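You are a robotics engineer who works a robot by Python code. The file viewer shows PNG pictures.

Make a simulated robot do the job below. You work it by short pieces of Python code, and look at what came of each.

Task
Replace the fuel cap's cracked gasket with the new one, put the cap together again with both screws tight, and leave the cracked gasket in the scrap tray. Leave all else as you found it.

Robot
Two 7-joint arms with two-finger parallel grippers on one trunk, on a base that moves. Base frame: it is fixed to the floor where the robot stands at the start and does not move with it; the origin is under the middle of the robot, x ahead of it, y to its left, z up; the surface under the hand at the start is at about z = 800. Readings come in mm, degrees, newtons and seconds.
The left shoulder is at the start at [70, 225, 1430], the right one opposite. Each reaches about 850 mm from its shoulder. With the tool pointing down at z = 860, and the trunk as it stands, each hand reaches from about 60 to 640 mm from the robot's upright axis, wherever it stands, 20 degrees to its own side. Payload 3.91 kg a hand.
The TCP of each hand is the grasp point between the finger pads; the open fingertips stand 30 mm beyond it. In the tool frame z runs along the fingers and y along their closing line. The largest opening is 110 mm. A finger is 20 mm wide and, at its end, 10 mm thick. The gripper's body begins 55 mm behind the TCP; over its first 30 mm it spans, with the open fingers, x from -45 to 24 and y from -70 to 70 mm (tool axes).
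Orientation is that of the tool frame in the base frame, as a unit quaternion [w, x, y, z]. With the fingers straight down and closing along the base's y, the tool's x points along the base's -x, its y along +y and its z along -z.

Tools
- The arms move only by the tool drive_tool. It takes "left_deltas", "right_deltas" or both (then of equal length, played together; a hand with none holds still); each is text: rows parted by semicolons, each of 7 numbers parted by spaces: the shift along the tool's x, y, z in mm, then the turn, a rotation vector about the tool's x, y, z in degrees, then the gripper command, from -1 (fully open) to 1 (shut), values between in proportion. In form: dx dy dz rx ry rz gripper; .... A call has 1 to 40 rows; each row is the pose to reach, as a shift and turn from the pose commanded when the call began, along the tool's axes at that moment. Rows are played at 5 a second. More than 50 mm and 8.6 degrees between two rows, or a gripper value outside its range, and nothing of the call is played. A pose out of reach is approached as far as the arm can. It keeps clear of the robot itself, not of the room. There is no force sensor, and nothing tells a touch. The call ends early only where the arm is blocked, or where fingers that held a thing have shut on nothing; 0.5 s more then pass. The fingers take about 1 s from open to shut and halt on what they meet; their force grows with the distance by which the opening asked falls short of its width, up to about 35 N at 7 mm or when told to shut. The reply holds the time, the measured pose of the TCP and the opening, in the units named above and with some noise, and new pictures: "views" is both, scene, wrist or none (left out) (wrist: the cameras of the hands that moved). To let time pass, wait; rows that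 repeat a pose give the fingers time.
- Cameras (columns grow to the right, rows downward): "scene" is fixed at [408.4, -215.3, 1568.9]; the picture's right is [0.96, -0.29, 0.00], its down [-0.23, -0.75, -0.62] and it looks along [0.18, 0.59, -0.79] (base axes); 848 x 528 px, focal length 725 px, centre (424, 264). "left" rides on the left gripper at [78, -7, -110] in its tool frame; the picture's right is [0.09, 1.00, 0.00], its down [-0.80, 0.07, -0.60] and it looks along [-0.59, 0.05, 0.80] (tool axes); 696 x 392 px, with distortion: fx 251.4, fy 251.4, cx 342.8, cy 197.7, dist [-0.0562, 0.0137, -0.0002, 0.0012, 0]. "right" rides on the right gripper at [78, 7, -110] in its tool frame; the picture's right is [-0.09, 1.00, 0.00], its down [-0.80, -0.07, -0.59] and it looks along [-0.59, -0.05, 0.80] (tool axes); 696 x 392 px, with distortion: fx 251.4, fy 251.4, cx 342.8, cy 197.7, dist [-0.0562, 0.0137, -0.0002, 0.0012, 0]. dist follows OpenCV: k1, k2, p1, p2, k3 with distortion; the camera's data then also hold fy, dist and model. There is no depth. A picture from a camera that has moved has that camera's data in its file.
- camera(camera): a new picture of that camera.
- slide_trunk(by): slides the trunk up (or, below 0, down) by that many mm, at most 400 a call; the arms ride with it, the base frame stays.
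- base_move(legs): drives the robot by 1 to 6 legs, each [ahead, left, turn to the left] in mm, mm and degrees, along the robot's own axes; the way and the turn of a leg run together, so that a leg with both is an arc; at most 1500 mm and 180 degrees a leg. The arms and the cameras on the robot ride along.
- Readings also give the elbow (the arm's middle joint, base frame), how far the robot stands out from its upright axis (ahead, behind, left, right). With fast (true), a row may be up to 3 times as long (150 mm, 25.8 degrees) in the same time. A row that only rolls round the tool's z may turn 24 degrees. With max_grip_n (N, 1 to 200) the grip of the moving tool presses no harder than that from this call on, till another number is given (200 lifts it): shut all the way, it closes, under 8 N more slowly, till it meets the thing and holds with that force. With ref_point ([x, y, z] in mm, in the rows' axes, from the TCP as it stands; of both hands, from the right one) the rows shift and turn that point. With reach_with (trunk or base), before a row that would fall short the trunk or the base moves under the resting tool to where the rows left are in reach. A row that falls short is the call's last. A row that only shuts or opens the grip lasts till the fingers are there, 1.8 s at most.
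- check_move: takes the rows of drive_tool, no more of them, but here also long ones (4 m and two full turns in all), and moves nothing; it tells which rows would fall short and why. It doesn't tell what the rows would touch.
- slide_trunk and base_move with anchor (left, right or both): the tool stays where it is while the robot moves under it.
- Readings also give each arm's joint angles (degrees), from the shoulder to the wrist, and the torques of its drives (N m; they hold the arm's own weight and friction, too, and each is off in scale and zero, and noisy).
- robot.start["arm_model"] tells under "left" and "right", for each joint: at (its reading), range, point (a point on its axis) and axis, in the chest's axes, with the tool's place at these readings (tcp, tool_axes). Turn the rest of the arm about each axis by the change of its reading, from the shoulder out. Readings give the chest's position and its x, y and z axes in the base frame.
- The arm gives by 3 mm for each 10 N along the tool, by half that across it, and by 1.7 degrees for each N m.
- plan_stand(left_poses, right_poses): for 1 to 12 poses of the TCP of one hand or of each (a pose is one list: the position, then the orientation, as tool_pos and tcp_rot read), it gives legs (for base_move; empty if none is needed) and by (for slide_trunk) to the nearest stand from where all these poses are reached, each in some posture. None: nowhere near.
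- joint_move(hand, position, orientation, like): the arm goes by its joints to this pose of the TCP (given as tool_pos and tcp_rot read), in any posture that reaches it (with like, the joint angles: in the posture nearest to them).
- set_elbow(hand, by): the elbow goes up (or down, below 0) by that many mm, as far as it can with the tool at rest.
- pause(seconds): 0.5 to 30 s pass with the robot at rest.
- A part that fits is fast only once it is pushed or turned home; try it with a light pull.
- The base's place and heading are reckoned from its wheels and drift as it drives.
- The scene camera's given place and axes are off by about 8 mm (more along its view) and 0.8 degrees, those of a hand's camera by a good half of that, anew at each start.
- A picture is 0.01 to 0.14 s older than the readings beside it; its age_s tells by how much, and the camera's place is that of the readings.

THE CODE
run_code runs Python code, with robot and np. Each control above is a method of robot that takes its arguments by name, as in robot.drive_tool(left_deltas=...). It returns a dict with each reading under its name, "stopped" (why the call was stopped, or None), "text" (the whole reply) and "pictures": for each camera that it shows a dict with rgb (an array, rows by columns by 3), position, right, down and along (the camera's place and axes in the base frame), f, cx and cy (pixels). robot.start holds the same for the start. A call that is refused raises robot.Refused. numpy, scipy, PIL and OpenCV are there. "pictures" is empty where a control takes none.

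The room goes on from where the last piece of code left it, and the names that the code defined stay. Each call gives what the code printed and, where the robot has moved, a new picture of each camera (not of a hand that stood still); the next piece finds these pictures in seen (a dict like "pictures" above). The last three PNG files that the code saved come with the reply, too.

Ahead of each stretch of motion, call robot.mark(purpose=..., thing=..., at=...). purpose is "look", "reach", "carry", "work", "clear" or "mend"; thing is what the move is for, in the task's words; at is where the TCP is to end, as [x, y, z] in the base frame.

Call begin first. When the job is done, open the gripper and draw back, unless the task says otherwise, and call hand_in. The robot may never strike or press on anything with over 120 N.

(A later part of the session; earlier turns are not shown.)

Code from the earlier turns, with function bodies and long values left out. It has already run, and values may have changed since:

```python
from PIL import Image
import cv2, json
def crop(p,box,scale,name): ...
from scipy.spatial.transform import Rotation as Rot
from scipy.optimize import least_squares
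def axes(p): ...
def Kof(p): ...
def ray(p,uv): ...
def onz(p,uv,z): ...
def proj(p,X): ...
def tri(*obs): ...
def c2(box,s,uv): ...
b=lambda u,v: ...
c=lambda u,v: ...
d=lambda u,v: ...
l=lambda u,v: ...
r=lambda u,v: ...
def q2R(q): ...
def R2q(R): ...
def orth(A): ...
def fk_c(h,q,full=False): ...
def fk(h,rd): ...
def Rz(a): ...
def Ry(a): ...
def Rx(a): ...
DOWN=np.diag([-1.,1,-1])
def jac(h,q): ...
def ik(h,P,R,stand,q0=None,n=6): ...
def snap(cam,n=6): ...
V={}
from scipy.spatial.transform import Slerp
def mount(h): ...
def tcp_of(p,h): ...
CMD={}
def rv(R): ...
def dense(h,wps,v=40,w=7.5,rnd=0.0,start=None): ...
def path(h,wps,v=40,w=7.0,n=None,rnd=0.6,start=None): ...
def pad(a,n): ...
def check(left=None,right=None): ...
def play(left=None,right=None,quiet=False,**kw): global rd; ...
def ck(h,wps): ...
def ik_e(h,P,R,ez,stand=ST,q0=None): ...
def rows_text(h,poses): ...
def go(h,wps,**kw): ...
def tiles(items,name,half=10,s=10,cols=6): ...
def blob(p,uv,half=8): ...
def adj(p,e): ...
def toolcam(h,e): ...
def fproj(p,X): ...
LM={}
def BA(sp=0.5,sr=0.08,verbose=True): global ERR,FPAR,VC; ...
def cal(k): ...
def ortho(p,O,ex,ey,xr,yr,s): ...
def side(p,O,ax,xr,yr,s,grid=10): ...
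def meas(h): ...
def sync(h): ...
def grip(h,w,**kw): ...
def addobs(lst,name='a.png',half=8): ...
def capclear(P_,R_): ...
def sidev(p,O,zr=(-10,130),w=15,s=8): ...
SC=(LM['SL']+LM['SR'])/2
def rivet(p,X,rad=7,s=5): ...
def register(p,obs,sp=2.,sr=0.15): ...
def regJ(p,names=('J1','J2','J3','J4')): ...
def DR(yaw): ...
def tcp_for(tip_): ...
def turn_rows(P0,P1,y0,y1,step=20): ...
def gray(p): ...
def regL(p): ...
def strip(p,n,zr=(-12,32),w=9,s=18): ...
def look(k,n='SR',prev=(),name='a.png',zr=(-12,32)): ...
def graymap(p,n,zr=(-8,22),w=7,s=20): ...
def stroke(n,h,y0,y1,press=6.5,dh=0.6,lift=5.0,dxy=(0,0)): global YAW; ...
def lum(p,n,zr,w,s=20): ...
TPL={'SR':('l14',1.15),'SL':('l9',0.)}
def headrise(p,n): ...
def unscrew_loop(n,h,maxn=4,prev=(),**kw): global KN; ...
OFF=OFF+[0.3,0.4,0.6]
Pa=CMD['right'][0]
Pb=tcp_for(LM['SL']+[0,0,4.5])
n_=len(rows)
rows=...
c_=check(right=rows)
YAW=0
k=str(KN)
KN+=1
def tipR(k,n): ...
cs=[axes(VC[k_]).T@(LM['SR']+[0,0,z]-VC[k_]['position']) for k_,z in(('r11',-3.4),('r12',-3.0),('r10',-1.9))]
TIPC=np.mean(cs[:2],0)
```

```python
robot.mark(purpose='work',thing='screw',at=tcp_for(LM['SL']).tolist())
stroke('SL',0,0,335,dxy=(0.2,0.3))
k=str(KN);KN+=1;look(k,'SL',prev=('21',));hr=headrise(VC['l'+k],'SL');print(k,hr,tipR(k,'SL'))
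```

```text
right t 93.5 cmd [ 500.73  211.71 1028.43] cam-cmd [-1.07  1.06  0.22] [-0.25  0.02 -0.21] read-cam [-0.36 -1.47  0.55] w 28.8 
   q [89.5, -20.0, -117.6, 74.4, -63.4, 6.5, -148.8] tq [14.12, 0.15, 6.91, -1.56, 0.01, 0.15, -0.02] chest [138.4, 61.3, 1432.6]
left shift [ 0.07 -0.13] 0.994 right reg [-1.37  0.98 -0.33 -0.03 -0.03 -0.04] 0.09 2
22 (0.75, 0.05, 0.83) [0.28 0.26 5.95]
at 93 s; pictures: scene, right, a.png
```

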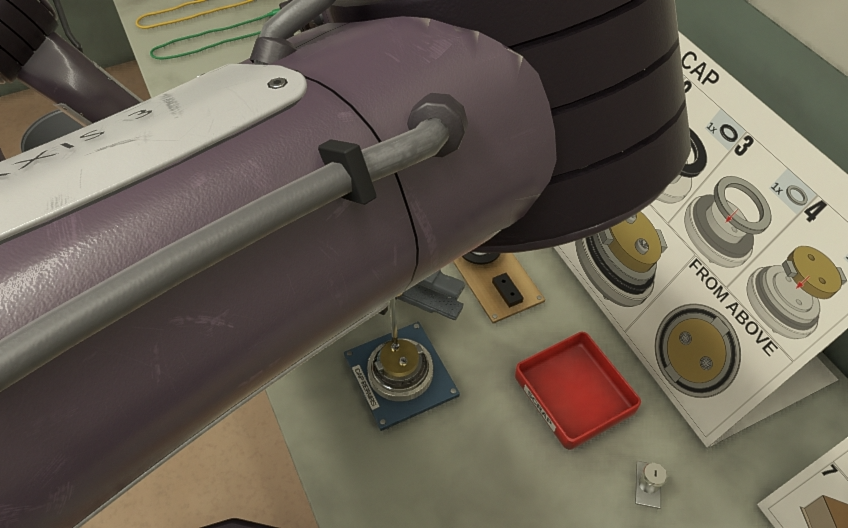

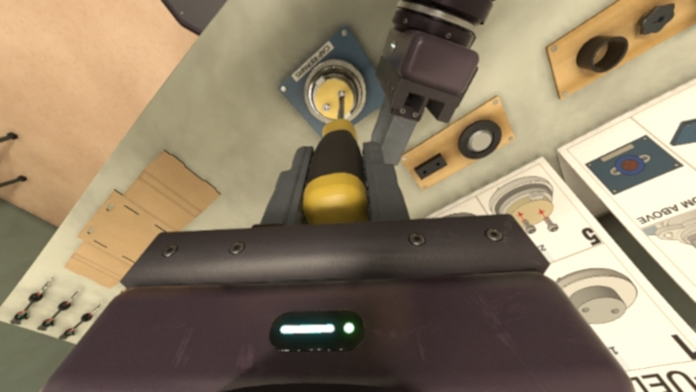

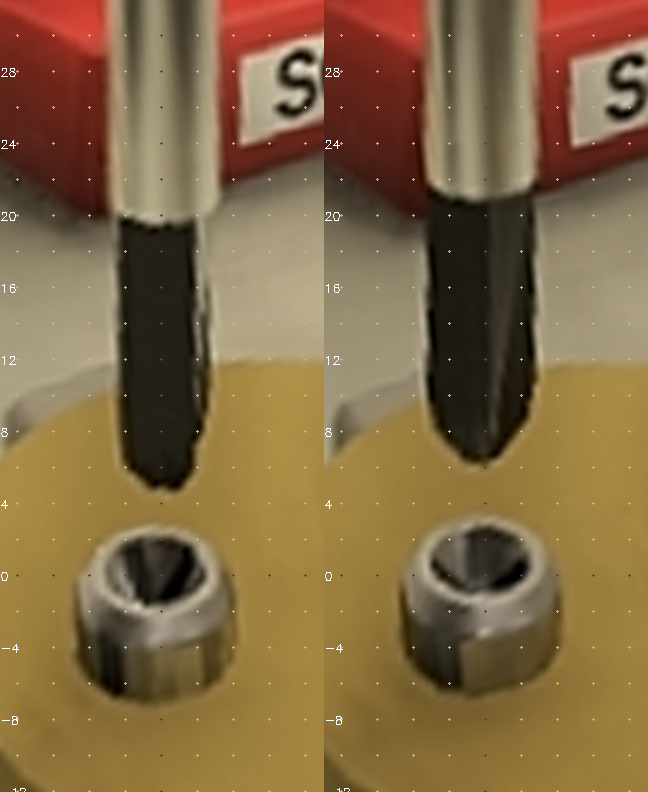

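```python
TPL['SL']=('l22',0.7)
hL=unscrew_loop('SL',0.7,6,prev=('22',),dxy=(0.1,0.2));print(hL)
print([tipR(str(j),'SL') for j in range(23,KN)])
```

```text
right t 100.3 cmd [ 500.63  211.61 1029.13] cam-cmd [-3.47  0.29  0.82] [-0.31  0.05 -0.26] read-cam [ 2.44 -0.41  0.35] w 28.8 
   q [91.1, -20.7, -118.9, 75.1, -61.9, 8.2, -147.3] tq [13.82, 0.47, 6.44, -2.02, 0.16, 0.13, -0.07] chest [137.1, 61.4, 1431.1]
left shift [-0.32  0.49] 0.992 right reg [ 0.26  1.38  0.04 -0.04  0.    0.  ] 0.06 2
23 rise (1.4, 0.1, 0.93)
right t 107.0 cmd [ 500.63  211.61 1029.73] cam-cmd [-0.91 -0.2   0.  ] [-0.26  0.04 -0.08] read-cam [ 0.18 -0.31  0.27] w 28.8 
   q [90.8, -20.2, -118.3, 75.2, -62.5, 7.7, -147.9] tq [13.85, 1.0, 6.74, -1.94, 0.11, 0.04, -0.06] chest [138.4, 61.5, 1428.2]
left shift [-0.4   1.24] 0.99 right reg [-0.4  -0.09 -1.1   0.02 -0.01 -0.03] 0.09 2
24 rise (2.05, 0.2, 0.92)
right t 113.9 cmd [ 500.63  211.61 1030.33] cam-cmd [-1.41 -0.5  -0.28] [-0.24  0.18 -0.11] read-cam [-0.12  1.29  0.95] w 28.8 
   q [89.7, -19.6, -116.6, 74.9, -64.2, 6.5, -149.0] tq [14.4, 0.84, 7.09, -1.71, 0.03, 0.15, -0.06] chest [138.7, 60.5, 1427.8]
left shift [ 0.65 -0.44] 0.993 right reg [ 0.23  0.54 -0.63 -0.01  0.01 -0.02] 0.1 2
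25 rise (2.6, 0.1, 0.89)
right t 120.7 cmd [ 500.63  211.61 1030.93] cam-cmd [-0.96 -0.07 -0.19] [-0.3   0.14 -0.16] read-cam [ 0.43 -0.04  0.46] w 28.8 
   q [91.8, -20.9, -119.4, 75.3, -61.3, 9.1, -146.9] tq [13.68, 1.01, 6.19, -1.86, 0.04, 0.15, -0.03] chest [139.5, 60.6, 1429.7]
left shift [-0.5  -0.14] 0.991 right reg [-0.5   0.03 -0.34  0.   -0.03  0.01] 0.08 2
26 rise (3.25, 0.15, 0.88)
right t 127.4 cmd [ 500.63  211.61 1031.53] cam-cmd [-1.1  -0.8   0.06] [-0.3   0.18 -0.1 ] read-cam [ 0.27 -0.11  1.71] w 28.7 
   q [90.6, -19.7, -117.3, 75.3, -63.4, 7.5, -148.4] tq [13.96, 0.58, 6.88, -1.87, 0.08, 0.18, -0.05] chest [137.2, 60.1, 1427.4]
left shift [-0.46 -0.06] 0.992 right reg [-0.53  0.27 -0.83  0.   -0.01 -0.03] 0.09 2
27 rise (3.85, 0.15, 0.85)
right t 134.2 cmd [ 500.63  211.61 1032.13] cam-cmd [-2.11 -0.58  0.18] [-0.38  0.12 -0.13] read-cam [ 1.58 -0.03  1.29] w 28.7 
   q [92.4, -20.8, -119.5, 75.8, -61.0, 9.3, -146.6] tq [13.87, 1.55, 6.54, -2.1, 0.19, 0.07, -0.05] chest [138.8, 61.6, 1429.7]
left shift [-0.69  0.23] 0.989 right reg [ 0.17  1.29 -0.2  -0.04  0.03 -0.04] 0.16 2
28 rise (4.05, -0.25, 0.92)
4.05
[array([-0.85,  0.53,  7.19]), array([-0.49,  0.59,  6.94]), array([-0.26,  0.53,  7.29]), array([-0.4 ,  0.15,  7.44]), array([-0.73, -0.53,  8.83]), array([ 0.06, -0.5 ,  9.69])]
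at 134 s; pictures: scene, right, a.png
```

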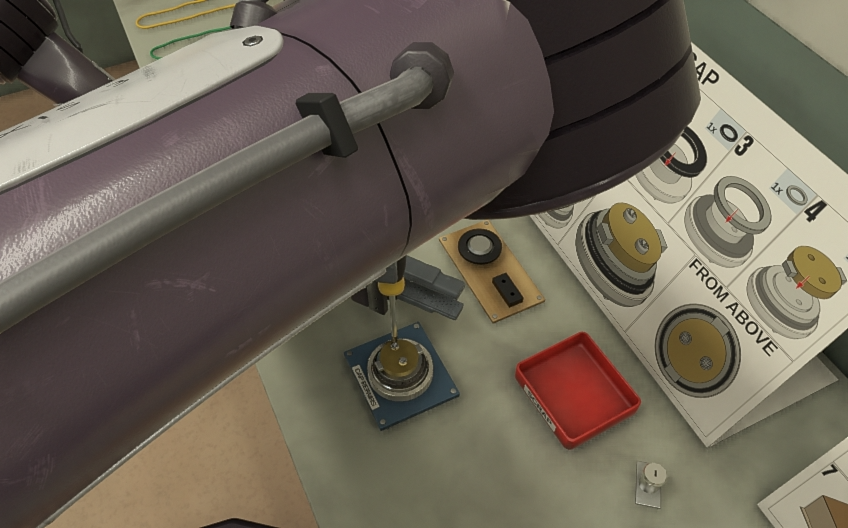

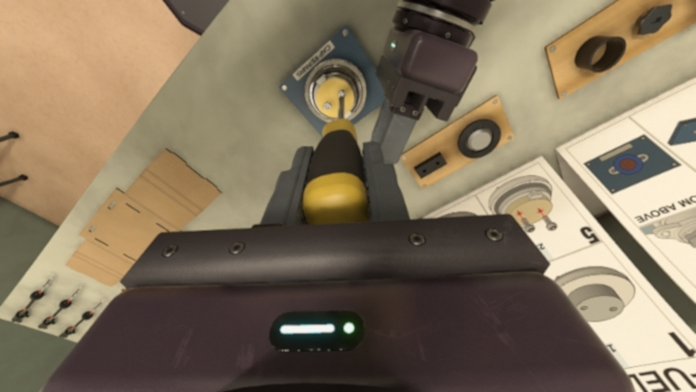

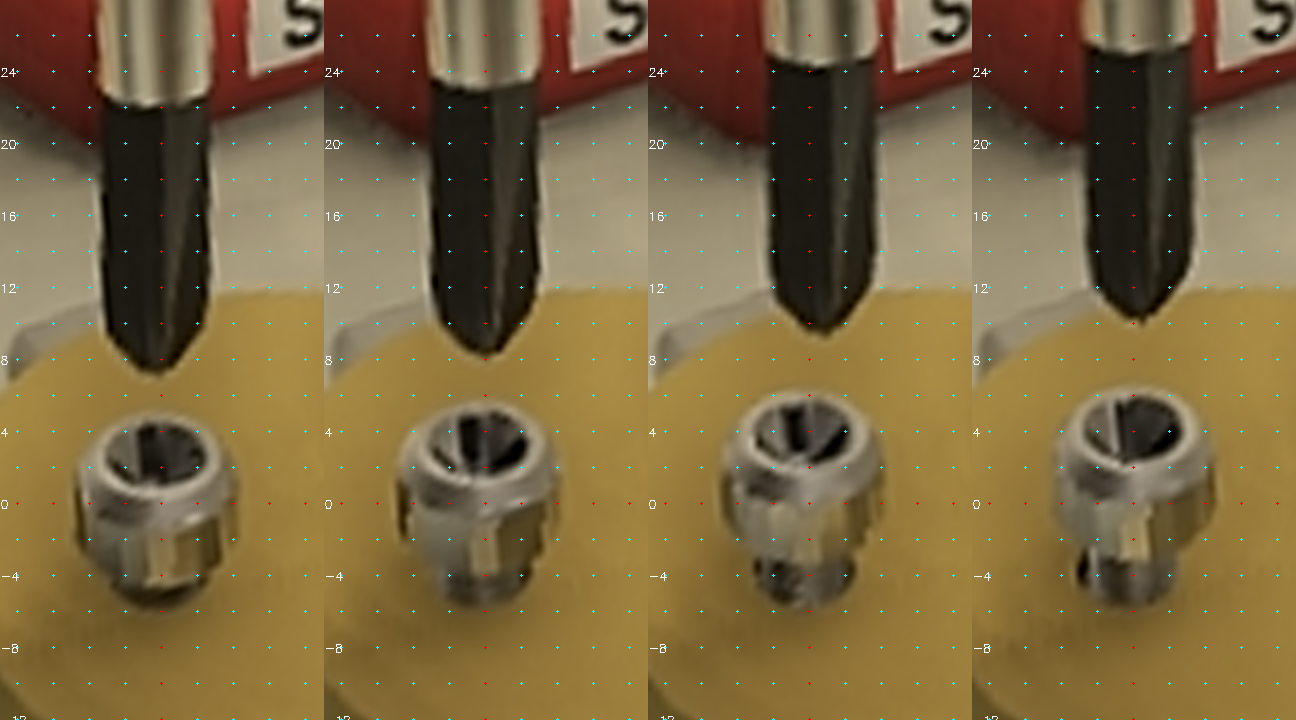

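```python
def circ(C,r_,z,a): return np.c_[C[0]+r_*np.cos(a),C[1]+r_*np.sin(a),np.full(len(a),z)]
def grads(p):
    if 'g' not in p:
        f=np.log(p['f32']+15); p['g']=(cv2.Sobel(f,cv2.CV_32F,1,0)/8,cv2.Sobel(f,cv2.CV_32F,0,1)/8)
    return p['g']
def edgescore(p,C,r_,z,span=95):
    a0=np.arctan2(*(p['position'][:2]-C[:2])[::-1]); a=a0+np.radians(np.linspace(-span,span,120))
    uv=fproj(p,circ(C,r_,z,a)); t=np.gradient(uv,axis=0); t/=np.linalg.norm(t,axis=1)[:,None]
    u=uv.astype(np.float32); gx,gy=[cv2.remap(g,u[None,:,0],u[None,:,1],cv2.INTER_LINEAR)[0] for g in grads(p)]
    return np.minimum(np.linalg.norm(gx*t[:,1:2]-gy*t[:,0:1],axis=1),0.2).mean()
def rzmap(views,C,rr,zz):
    out=[]
    for k in views:
        p=cal(k); m=np.array([[edgescore(p,C,r_,z) for r_ in rr] for z in zz]); out.append(m/m.max())
    return out
from scipy.ndimage import maximum_filter
def peaks(m,rr,zz,n=14):
    j,i=np.nonzero(maximum_filter(m,7)==m); o=np.argsort(-m[j,i])[:n]
    return sorted([(round(float(zz[j[a]]),2),round(float(rr[i[a]]),2),round(float(m[j[a],i[a]]),2)) for a in o],reverse=True)
rr=np.arange(18,42,0.2);zz=np.arange(808,846,0.2)
ms=rzmap(['l9','l4','l3','l2','s0'],SC,rr,zz)
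print(peaks(ms[0],rr,zz));print(peaks(2*ms[0]+sum(ms[1:]),rr,zz))
Image.fromarray(np.rot90(side(VC['l9'],[SC[0],SC[1],840],[0,0,1],(-65,30),(-45,45),11,grid=5))[:,::-1]).save('a.png')
```

```text
[(843.0, 21.8, 0.85), (834.6, 21.6, 0.7), (833.8, 25.8, 0.94), (831.0, 27.6, 0.71), (829.8, 22.4, 0.66), (828.8, 25.8, 0.96), (828.2, 28.2, 0.96), (824.4, 25.2, 0.71), (823.8, 28.8, 0.69), (822.2, 31.4, 0.92), (818.8, 37.6, 0.72), (818.8, 33.0, 1.0), (816.4, 31.4, 0.91), (813.6, 29.4, 0.66)]
[(843.0, 21.8, 4.73), (834.8, 21.6, 4.57), (833.8, 26.2, 5.39), (828.6, 28.4, 5.3), (828.6, 25.8, 4.94), (826.0, 33.6, 4.38), (823.6, 31.2, 5.12), (820.4, 29.2, 4.67), (819.2, 33.2, 5.67), (819.0, 27.8, 4.45), (818.6, 37.6, 4.97), (818.6, 29.0, 4.64), (817.8, 31.8, 5.38), (816.8, 31.6, 5.27)]
at 134 s; pictures: a.png
```

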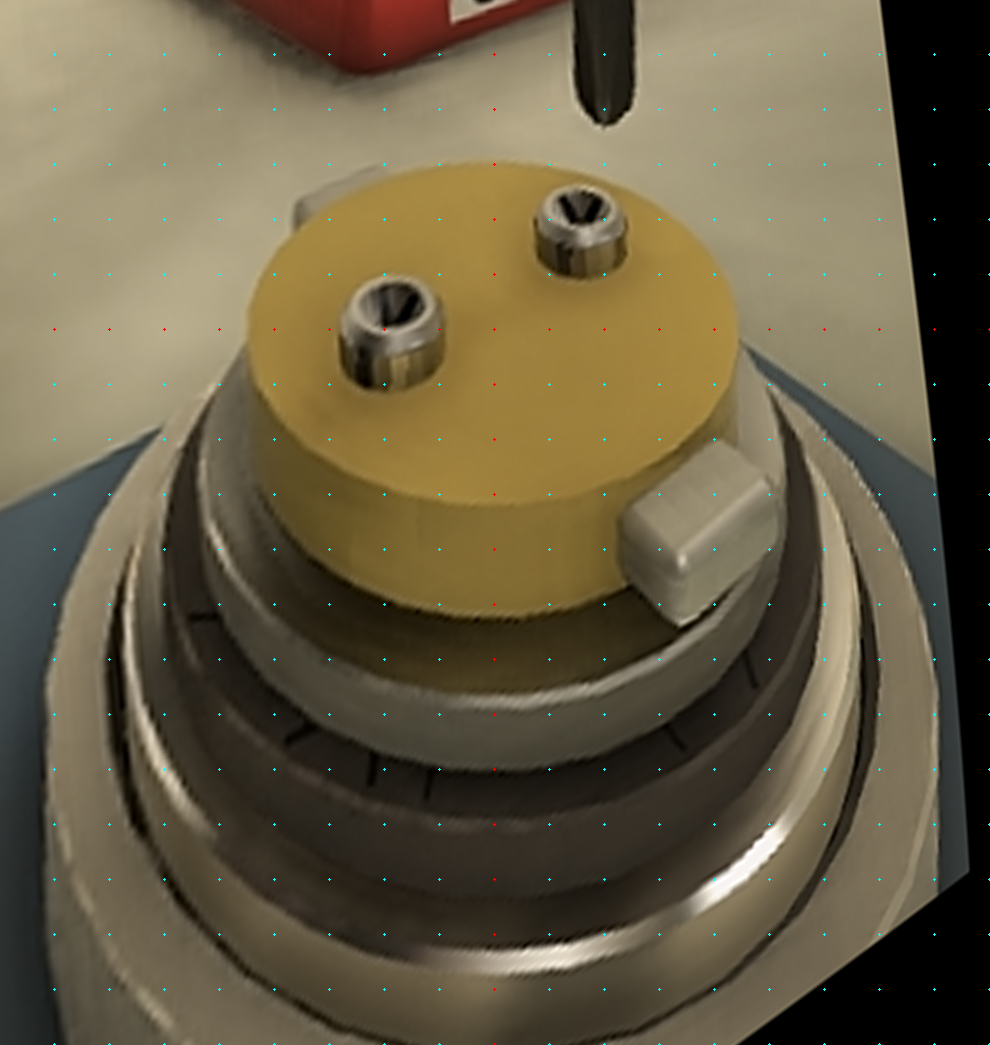

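```python
RIGHT_WORK=list(CMD['right']); LEFT_OBS=list(CMD['left'])
RC=Rz(8.3)@DOWN
pr=path('right',[(CMD['right'][0]+[0,-12,22],None,0),((530,-150,1080),DR(305),0)],v=38)
P,R,_=CMD['left']; SLp=Slerp([0,1],Rot.from_matrix([R,RC]))
pl=path('left',[((545,225,940),SLp(0.25).as_matrix(),40),((515,205,925),SLp(0.8).as_matrix(),66),((SC[0],SC[1],900),RC,70)],v=25,w=7.5)
print(len(pr),len(pl),[round(capclear(a,b_)) for a,b_,_ in pl])
pl=[tuple(CMD['left'])]*6+pl
print(check(pl,pr))
```

```text
11 14 [25, 37, 48, 50, 46, 43, 40, 39, 38, 38, 38, 32, 27, 24]
every row is in reach
at 134 s; pictures: scene
```

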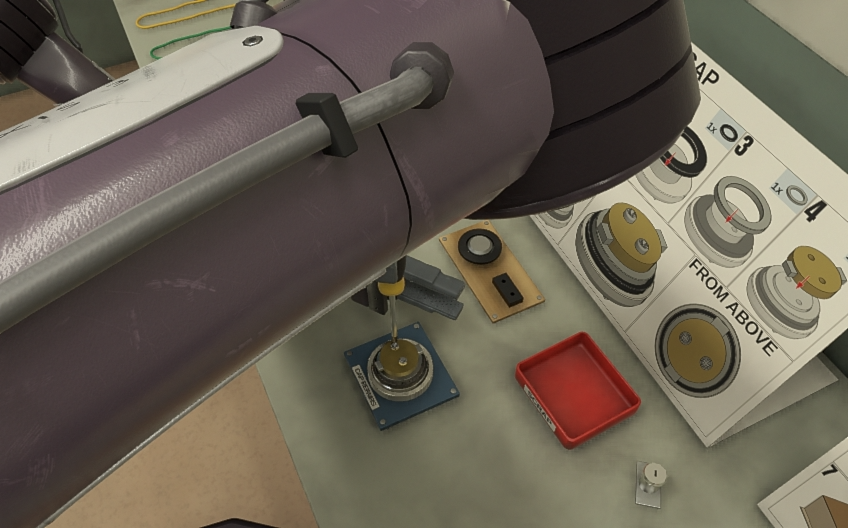

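```python
pl=path('left',[((545,225,940),SLp(0.25).as_matrix(),40),((515,205,925),SLp(0.8).as_matrix(),66),((SC[0],SC[1],900),RC,66),((SC[0],SC[1],882),RC,66)],v=25,w=7.5)
pl=[tuple(CMD['left'])]*6+pl
assert check(pl,pr).startswith('every')
robot.mark(purpose='reach',thing="fuel cap's brass plate",at=[SC[0],SC[1],866])
play(pl,pr)
def lookL(k,names=('J1','J2','J3','J4')):
    V[k]=snap('left',4); p=adj(V[k],ERR['left']); ns=[n for n in names if 10<proj(p,LM[n])[1]<225 and 10<proj(p,LM[n])[0]<686]
    o=[(LM[n],)+rivet(p,LM[n]) for n in ns]; print([(n,round(float(x[2]),2)) for n,x in zip(ns,o)])
    tiles([(V[k],x[1],n) for n,x in zip(ns,o)],'b.png',half=12,s=8,cols=4)
    return {n:x[1] for n,x in zip(ns,o) if x[2]>0.45}
o30=lookL('l30');V['s30']=snap('scene',3)
crop(V['l30'],(215,40,475,240),5,'a.png')
```

```text
left t 139.5 cmd [501.05 198.79 882.  ] cam-cmd [ 0.99 -0.67  1.57] [-0.06  0.09 -0.02] read-cam [-0.44  1.19 -0.57] w 65.3 
   q [29.7, 35.0, -64.5, 89.1, -69.3, -44.9, 132.2] tq [8.61, 1.83, 7.45, 4.2, -0.01, -0.14, 0.0] chest [138.3, 58.2, 1430.4]
right t 139.5 cmd [ 530. -150. 1080.] cam-cmd [-1.44  0.05 -0.47] [0.   0.1  0.13] read-cam [-0.36 -1.55  1.07] w 28.7 
   q [106.8, 47.3, -128.1, 118.5, -62.1, -1.7, -148.3] tq [13.04, -0.59, 6.51, -0.5, 0.14, 0.08, 0.01] chest [138.3, 58.2, 1430.4]
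[('J1', 1.18), ('J2', 1.27), ('J3', 0.21), ('J4', 0.12)]
at 139 s; pictures: scene, right, left, b.png, a.png
```

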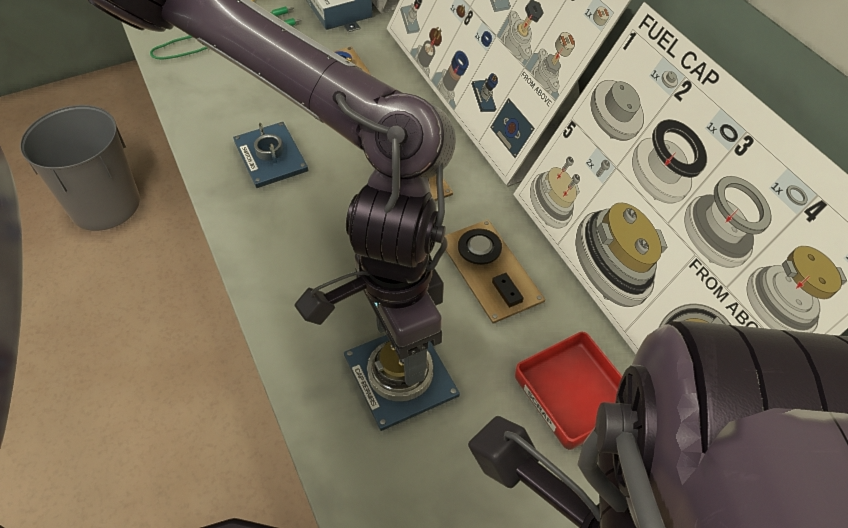

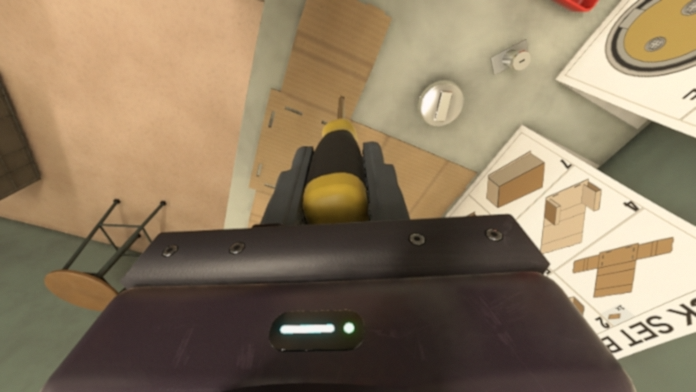

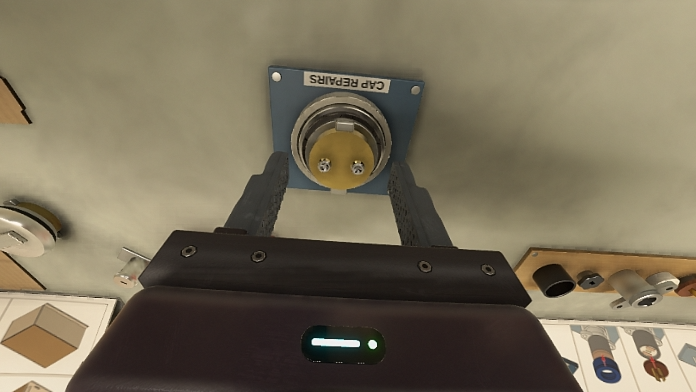

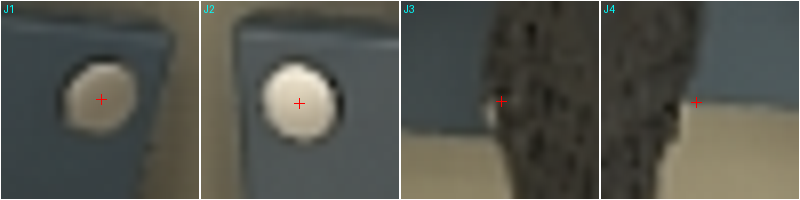

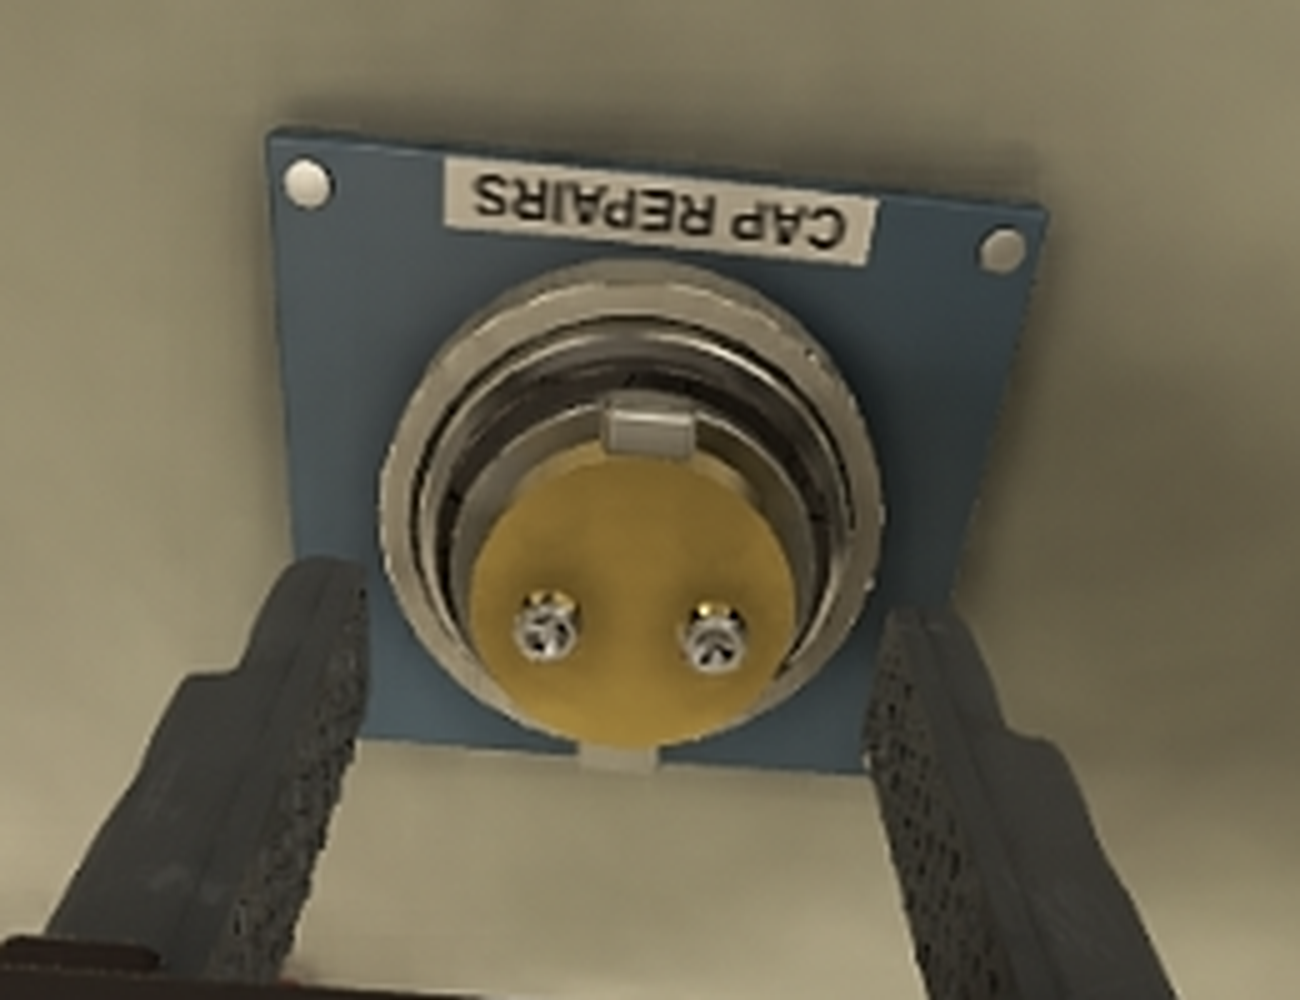

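```python
tcL=toolcam('left',ERR['left']);tcR=toolcam('right',ERR['right'])
def toolpose(p,tc):
    R=axes(p)@axes(tc).T; return p['position']-R@tc['position'],R
def edgepts(p,C,r_,z,a,rng=1.2,chan=None):
    rs_=np.arange(-rng,rng+.01,0.1); uv=np.array([fproj(p,circ(C,r_+d_,z,a)) for d_ in rs_]).astype(np.float32)
    f=np.log(p['f32']+15) if chan is None else chan
    I=cv2.remap(f,uv[...,0],uv[...,1],cv2.INTER_CUBIC); I=I.reshape(len(rs_),len(a),-1)
    g=np.linalg.norm(I[4:]-I[:-4],axis=2); j=g.argmax(0); ok=(j>0)&(j<len(g)-1)
    return uv[j+2,np.arange(len(a))][ok],g.max(0)[ok]
def fitcirc(p,C,r_,z,a,rng=2.0,chan=None,it=3):
    C=np.array(C[:2],float)
    for i in range(it):
        uv,w=edgepts(p,C,r_,z,a,rng if i==0 else min(rng,1.0),chan); X=np.array([onz(p,u,z)[:2] for u in uv])
        s=least_squares(lambda x:np.linalg.norm(X-x[:2],axis=1)-x[2],np.r_[C,r_],loss='cauchy',f_scale=0.15); C,r_=s.x[:2],s.x[2]
    return C,r_,np.median(abs(s.fun)),len(uv)
def yel(p): f=p['f32']; return (np.log(f[...,2]+10)-np.log(f[...,0]+10)).astype(np.float32)
AA=np.radians(np.arange(0,360,3.))
for k in('l2','l3','l4','l9','s0'): print(k,fitcirc(VC[k],SC,22,843,AA,chan=yel(VC[k])))
def regcap(k,o):
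    p=adj(V[k],ERR['left']); q,e,res=register(p,[(LM[n],uv) for n,uv in o.items()]); VC[k]=q
    P,R=toolpose(q,tcL); print('reg',e,round(res,2),'tool',P,'rel SC',P-SC,'rot',rv(R@RC.T),'seen-cmd',P-CMD['left'][0]); return P,R
P,R=regcap('l30',o30); print(fitcirc(VC['l30'],SC,22,843,AA,chan=yel(VC['l30'])),SC,FPAR)
print(proj(VC['l30'],LM['K1']),proj(VC['l30'],[LM['SR']+[0,0,4.1],LM['SL']+[0,0,4.1]]),c2((215,40),5,(546,637)),c2((215,40),5,(715,650)))
tiles([(V['l30'],proj(VC['l30'],LM['K1']),'K1')],'b.png',half=12,s=10,cols=1)
```

```text
l2 (array([501.33, 199.1 ]), np.float64(22.591762317071083), np.float64(0.20718528338992925), 102)
l3 (array([501.37, 198.94]), np.float64(22.66576528097275), np.float64(0.1507141529553273), 100)
l4 (array([500.96, 198.61]), np.float64(21.795272426458407), np.float64(0.12268529195711864), 103)
l9 (array([501.17, 198.94]), np.float64(21.807692609632824), np.float64(0.10726862078961119), 119)
s0 (array([501.41, 197.57]), np.float64(22.545970398419154), np.float64(0.31249959979996866), 100)
reg [ 0.09 -1.68  0.07  0.03  0.01 -0.02] 0.05 tool [500.69 197.91 882.48] rel SC [-0.36 -0.87 35.53] rot [-0.07  0.11  0.  ] seen-cmd [-0.36 -0.87  0.48]
(array([500.04, 198.83]), np.float64(22.413485186104214), np.float64(0.19382479256771745), 97) [501.05 198.79 846.94] [ 0.01 -0.91]
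[534.36 254.05] [[323.73 167.53]
 [357.18 170.04]] (323.7, 166.9) (357.5, 169.5)
at 139 s; pictures: b.png
```

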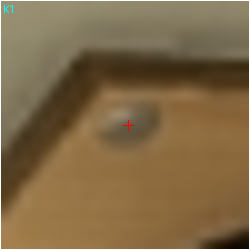

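```python
DL=P-CMD['left'][0]
def Lcmd(X): return np.array(X,float)-DL
tg=Lcmd([SC[0]-0.3,SC[1],865.4])
p=path('left',[(tg,RC,60)],v=8)
play(p+[(tg,RC,0)])
o=lookL('l31');P,R=regcap('l31',o);V['s31']=snap('scene',3)
PLATE_CMD=tg.copy()
crop(V['l31'],(245,70,445,240),6,'a.png');crop(V['s31'],(350,310,470,420),9,'c.png')
```

```text
left t 141.5 cmd [501.12 199.66 864.92] cam-cmd [-0.08  0.28 -0.99] [-0.13  0.09 -0.05] read-cam [0.06 2.86 1.16] w 42.9 
   q [28.9, 34.5, -65.5, 86.1, -65.2, -44.5, 128.3] tq [9.04, -0.03, 7.08, 4.09, 0.81, 0.4, -0.01] chest [138.4, 58.5, 1429.9]
[('J1', 1.16), ('J2', 1.28), ('J3', 0.07), ('J4', 0.02)]
reg [ 0.49  0.16 -1.5   0.01 -0.    0.03] 0.05 tool [500.27 200.21 865.22] rel SC [-0.78  1.42 18.28] rot [-0.12  0.1  -0.08] seen-cmd [-0.84  0.55  0.3 ]
at 142 s; pictures: scene, left, b.png, a.png, c.png
```

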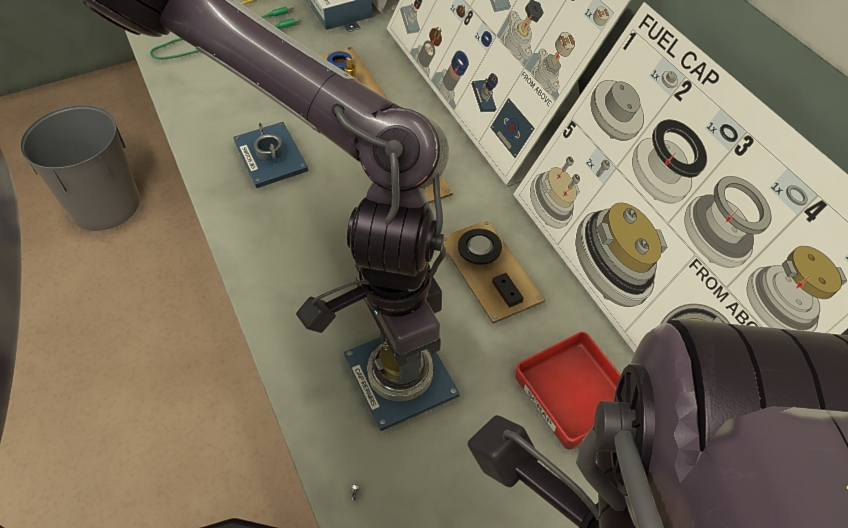

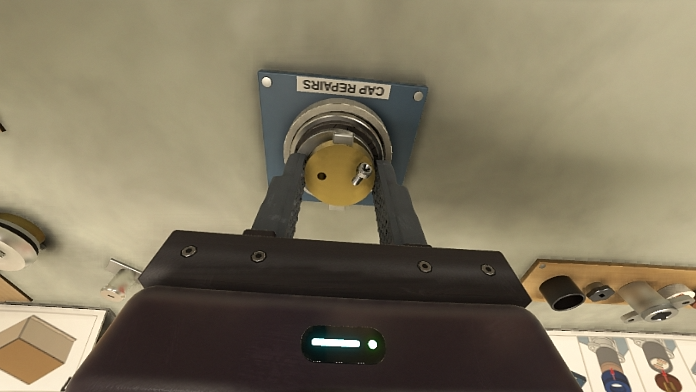

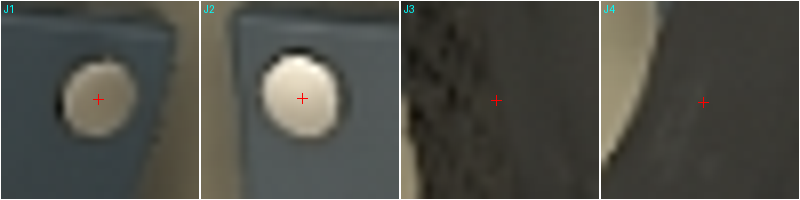

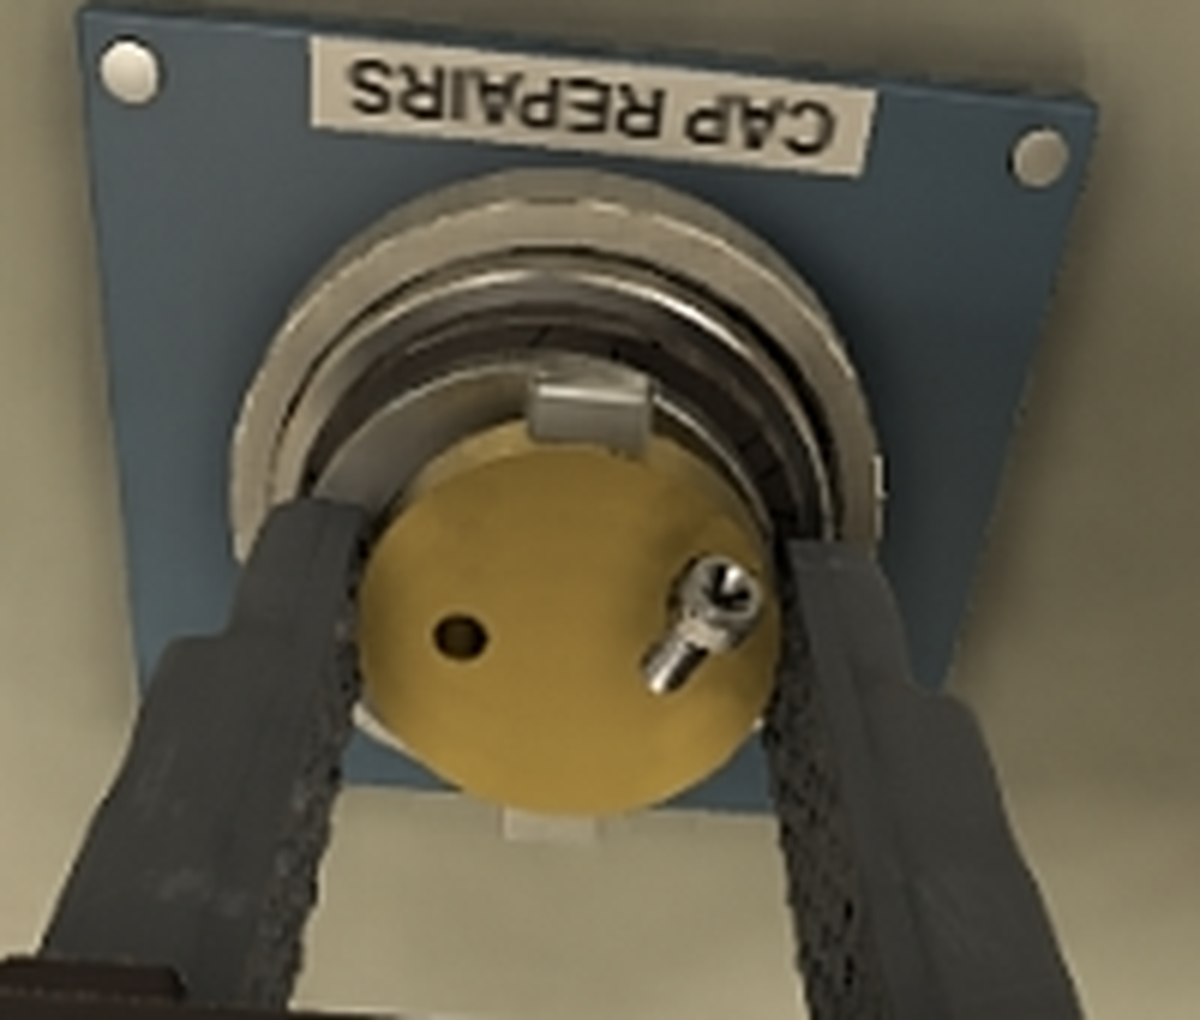

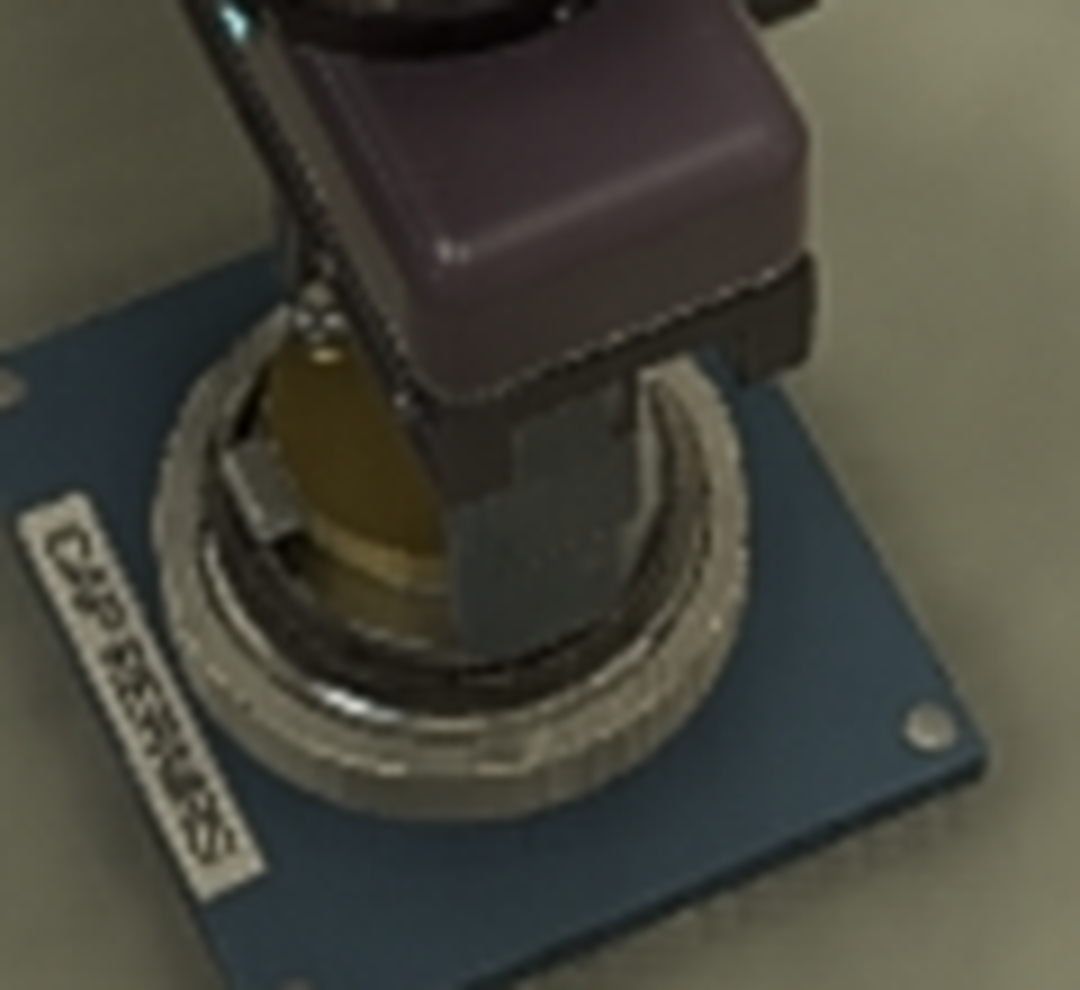

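```python
VS=VC['s0']
def scene_cal(p): q=dict(VS); q.pop('g',None); q['rgb']=p['rgb'];q['f32']=p['f32']; return q
V['s32']=snap('scene',6);V['l32']=snap('left',6);V['r32']=snap('right',4)
VC['s31']=scene_cal(V['s31']);VC['s32']=scene_cal(V['s32'])
print('moved?',np.abs(V['s32']['f32']-V['s31']['f32']).max())
print('head A',tri((VC['s32'],c2((350,310),9,(320,312))),(VC['l31'],c2((245,70),6,(722,592)))))
for z in (843,845.5,848): print(z,onz(VC['l31'],c2((245,70),6,(722,592)),z),onz(VC['l31'],c2((245,70),6,(660,680)),z),onz(VC['l31'],c2((245,70),6,(460,637)),z))
print(LM['SL'],LM['SR'],fitcirc(VC['l31'],SC+[0,1,0],22,843,np.radians(np.r_[-55:70:2.]),chan=yel(VC['l31'])))
XB=onz(VS,(354,491),804);print('B',XB)
crop(V['l32'],(335,150,385,200),20,'a.png');crop(V['s32'],(334,471,374,511),20,'b.png');crop(V['s32'],(368,328,408,368),20,'c.png')
```

```text
moved? 2.6666641
head A (array([489.14, 213.51, 849.06]), array([0.86, 0.86]))
843 [491.63 214.23 843.  ] [503.35 210.86 843.  ] [503.05 189.37 843.  ]
845.5 [490.3  213.67 845.5 ] [501.81 210.36 845.5 ] [501.51 189.27 845.5 ]
848 [488.98 213.1  848.  ] [500.26 209.86 848.  ] [499.97 189.17 848.  ]
[499.43 209.59 846.93] [502.67 187.98 846.96] (array([499.7, 201.1]), np.float64(23.84039550644593), np.float64(0.23000448408409113), 56)
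B [415.42  78.97 804.  ]
at 142 s; pictures: a.png, b.png, c.png
```

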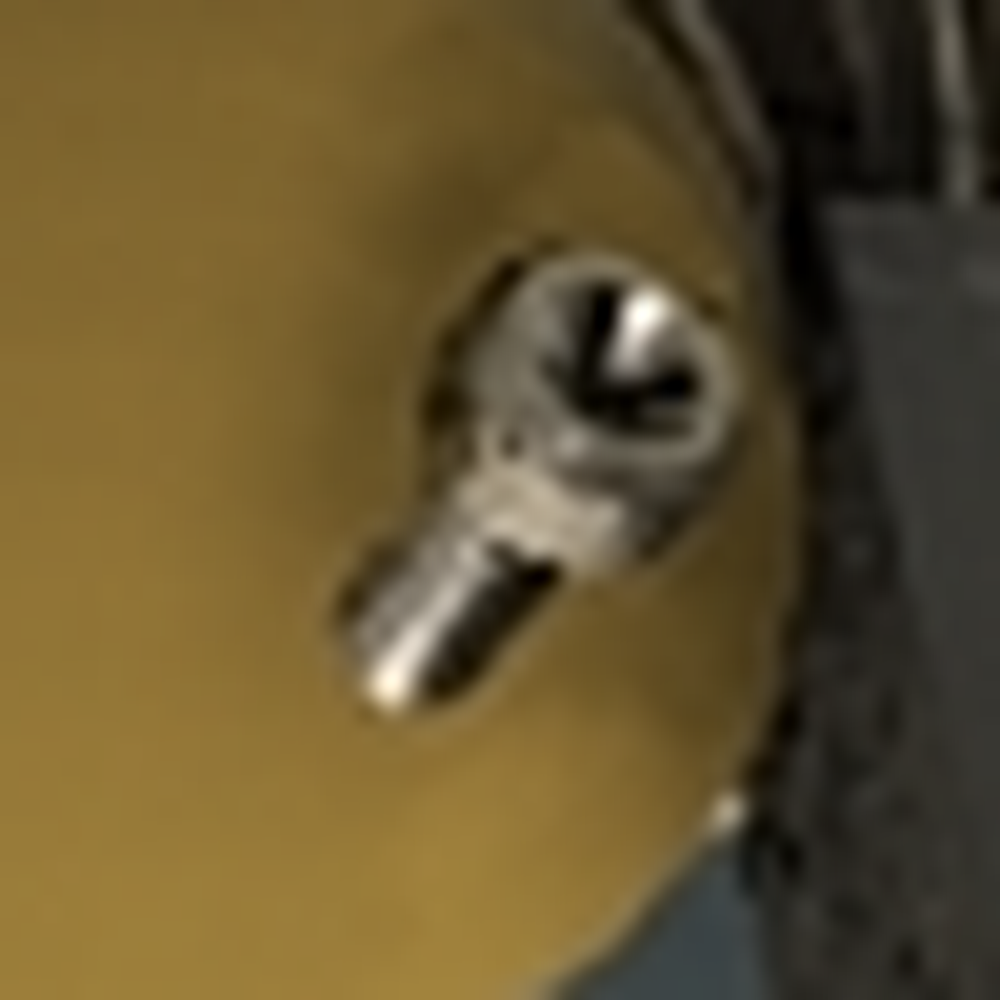

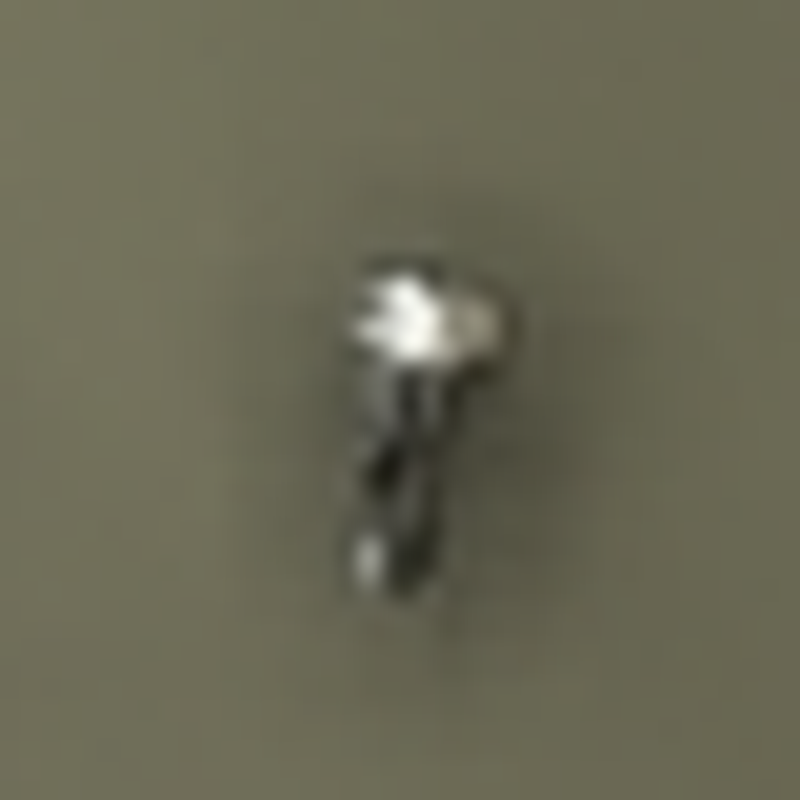

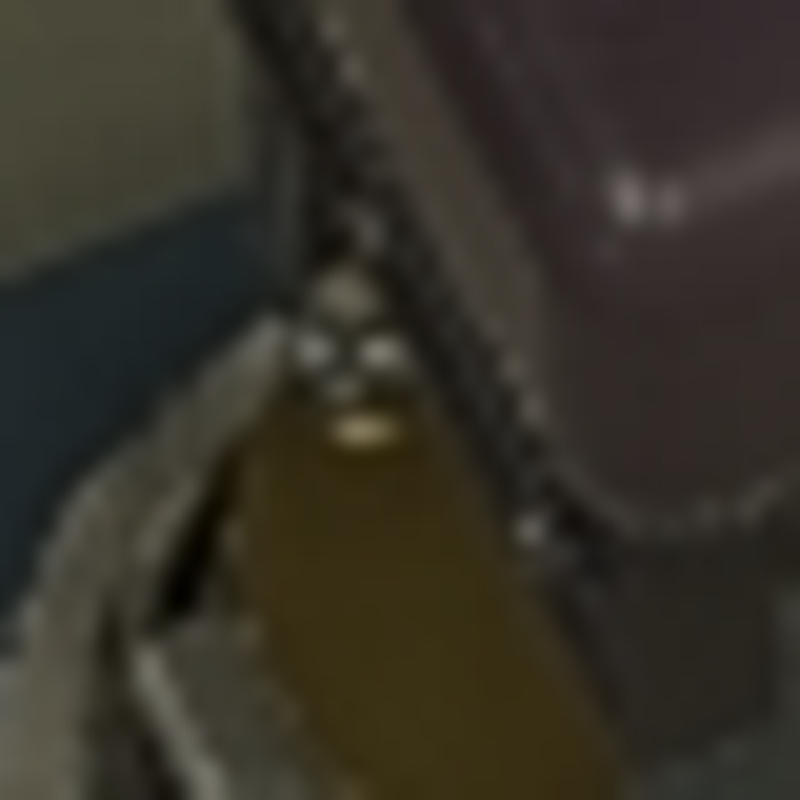

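```python
def spath(h,wps,n,rnd=6.,start=None):
    pts,s=dense(h,wps,1.0,0.3,start=start); L=s[-1]
    t=np.arange(1,n+1)/n; u=L*(3*t**2-2*t**3); u[-1]=L
    sl=Slerp(s,Rot.from_matrix([p[1] for p in pts])); Ps=np.array([p[0] for p in pts]); out=[]
    for x in u:
        k=min(rnd,x,L-x); xs=x+np.linspace(-k,k,21)
        out.append((np.array([np.interp(xs,s,Ps[:,i]).mean() for i in range(3)]),sl(min(x,L)).as_matrix(),np.interp(x,s,[p[2] for p in pts])))
    return out
def sgo(h,wps,n,rnd=6.,extra=(),**kw):
    p=spath(h,wps,n,rnd); p=p+[(p[-1][0],p[-1][1],w) for w in extra]; c_=check(**{h:p})
    if not c_.startswith('every'): raise RuntimeError(c_)
    return play(**{h:p},**kw)
PLATE_AT=np.array([455,322,831.4])
robot.mark(purpose='carry',thing="fuel cap's brass plate",at=PLATE_AT.tolist())
sgo('left',[(CMD['left'][0]+[0,0,14],RC,0)],5)
o=lookL('l33');P,R=regcap('l33',o)
crop(V['l33'],(245,70,445,240),6,'a.png')
```

```text
left t 143.1 cmd [501.12 199.66 878.92] cam-cmd [-0.35 -0.92 -0.49] [-0.03  0.04 -0.11] read-cam [1.54 3.06 1.06] w 43.0 
   q [29.2, 35.0, -64.3, 88.5, -68.4, -44.9, 131.0] tq [9.17, 1.36, 7.36, 3.88, 0.08, -0.04, -0.03] chest [140.2, 57.2, 1430.0]
[('J1', 1.25), ('J2', 1.33), ('J3', 0.08), ('J4', 0.02)]
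reg [ 0.29  0.71 -0.46 -0.01  0.04 -0.08] 0.14 tool [500.98 199.19 879.24] rel SC [-0.07  0.41 32.3 ] rot [-0.05  0.03 -0.01] seen-cmd [-0.14 -0.47  0.31]
at 143 s; pictures: scene, left, b.png, a.png
```

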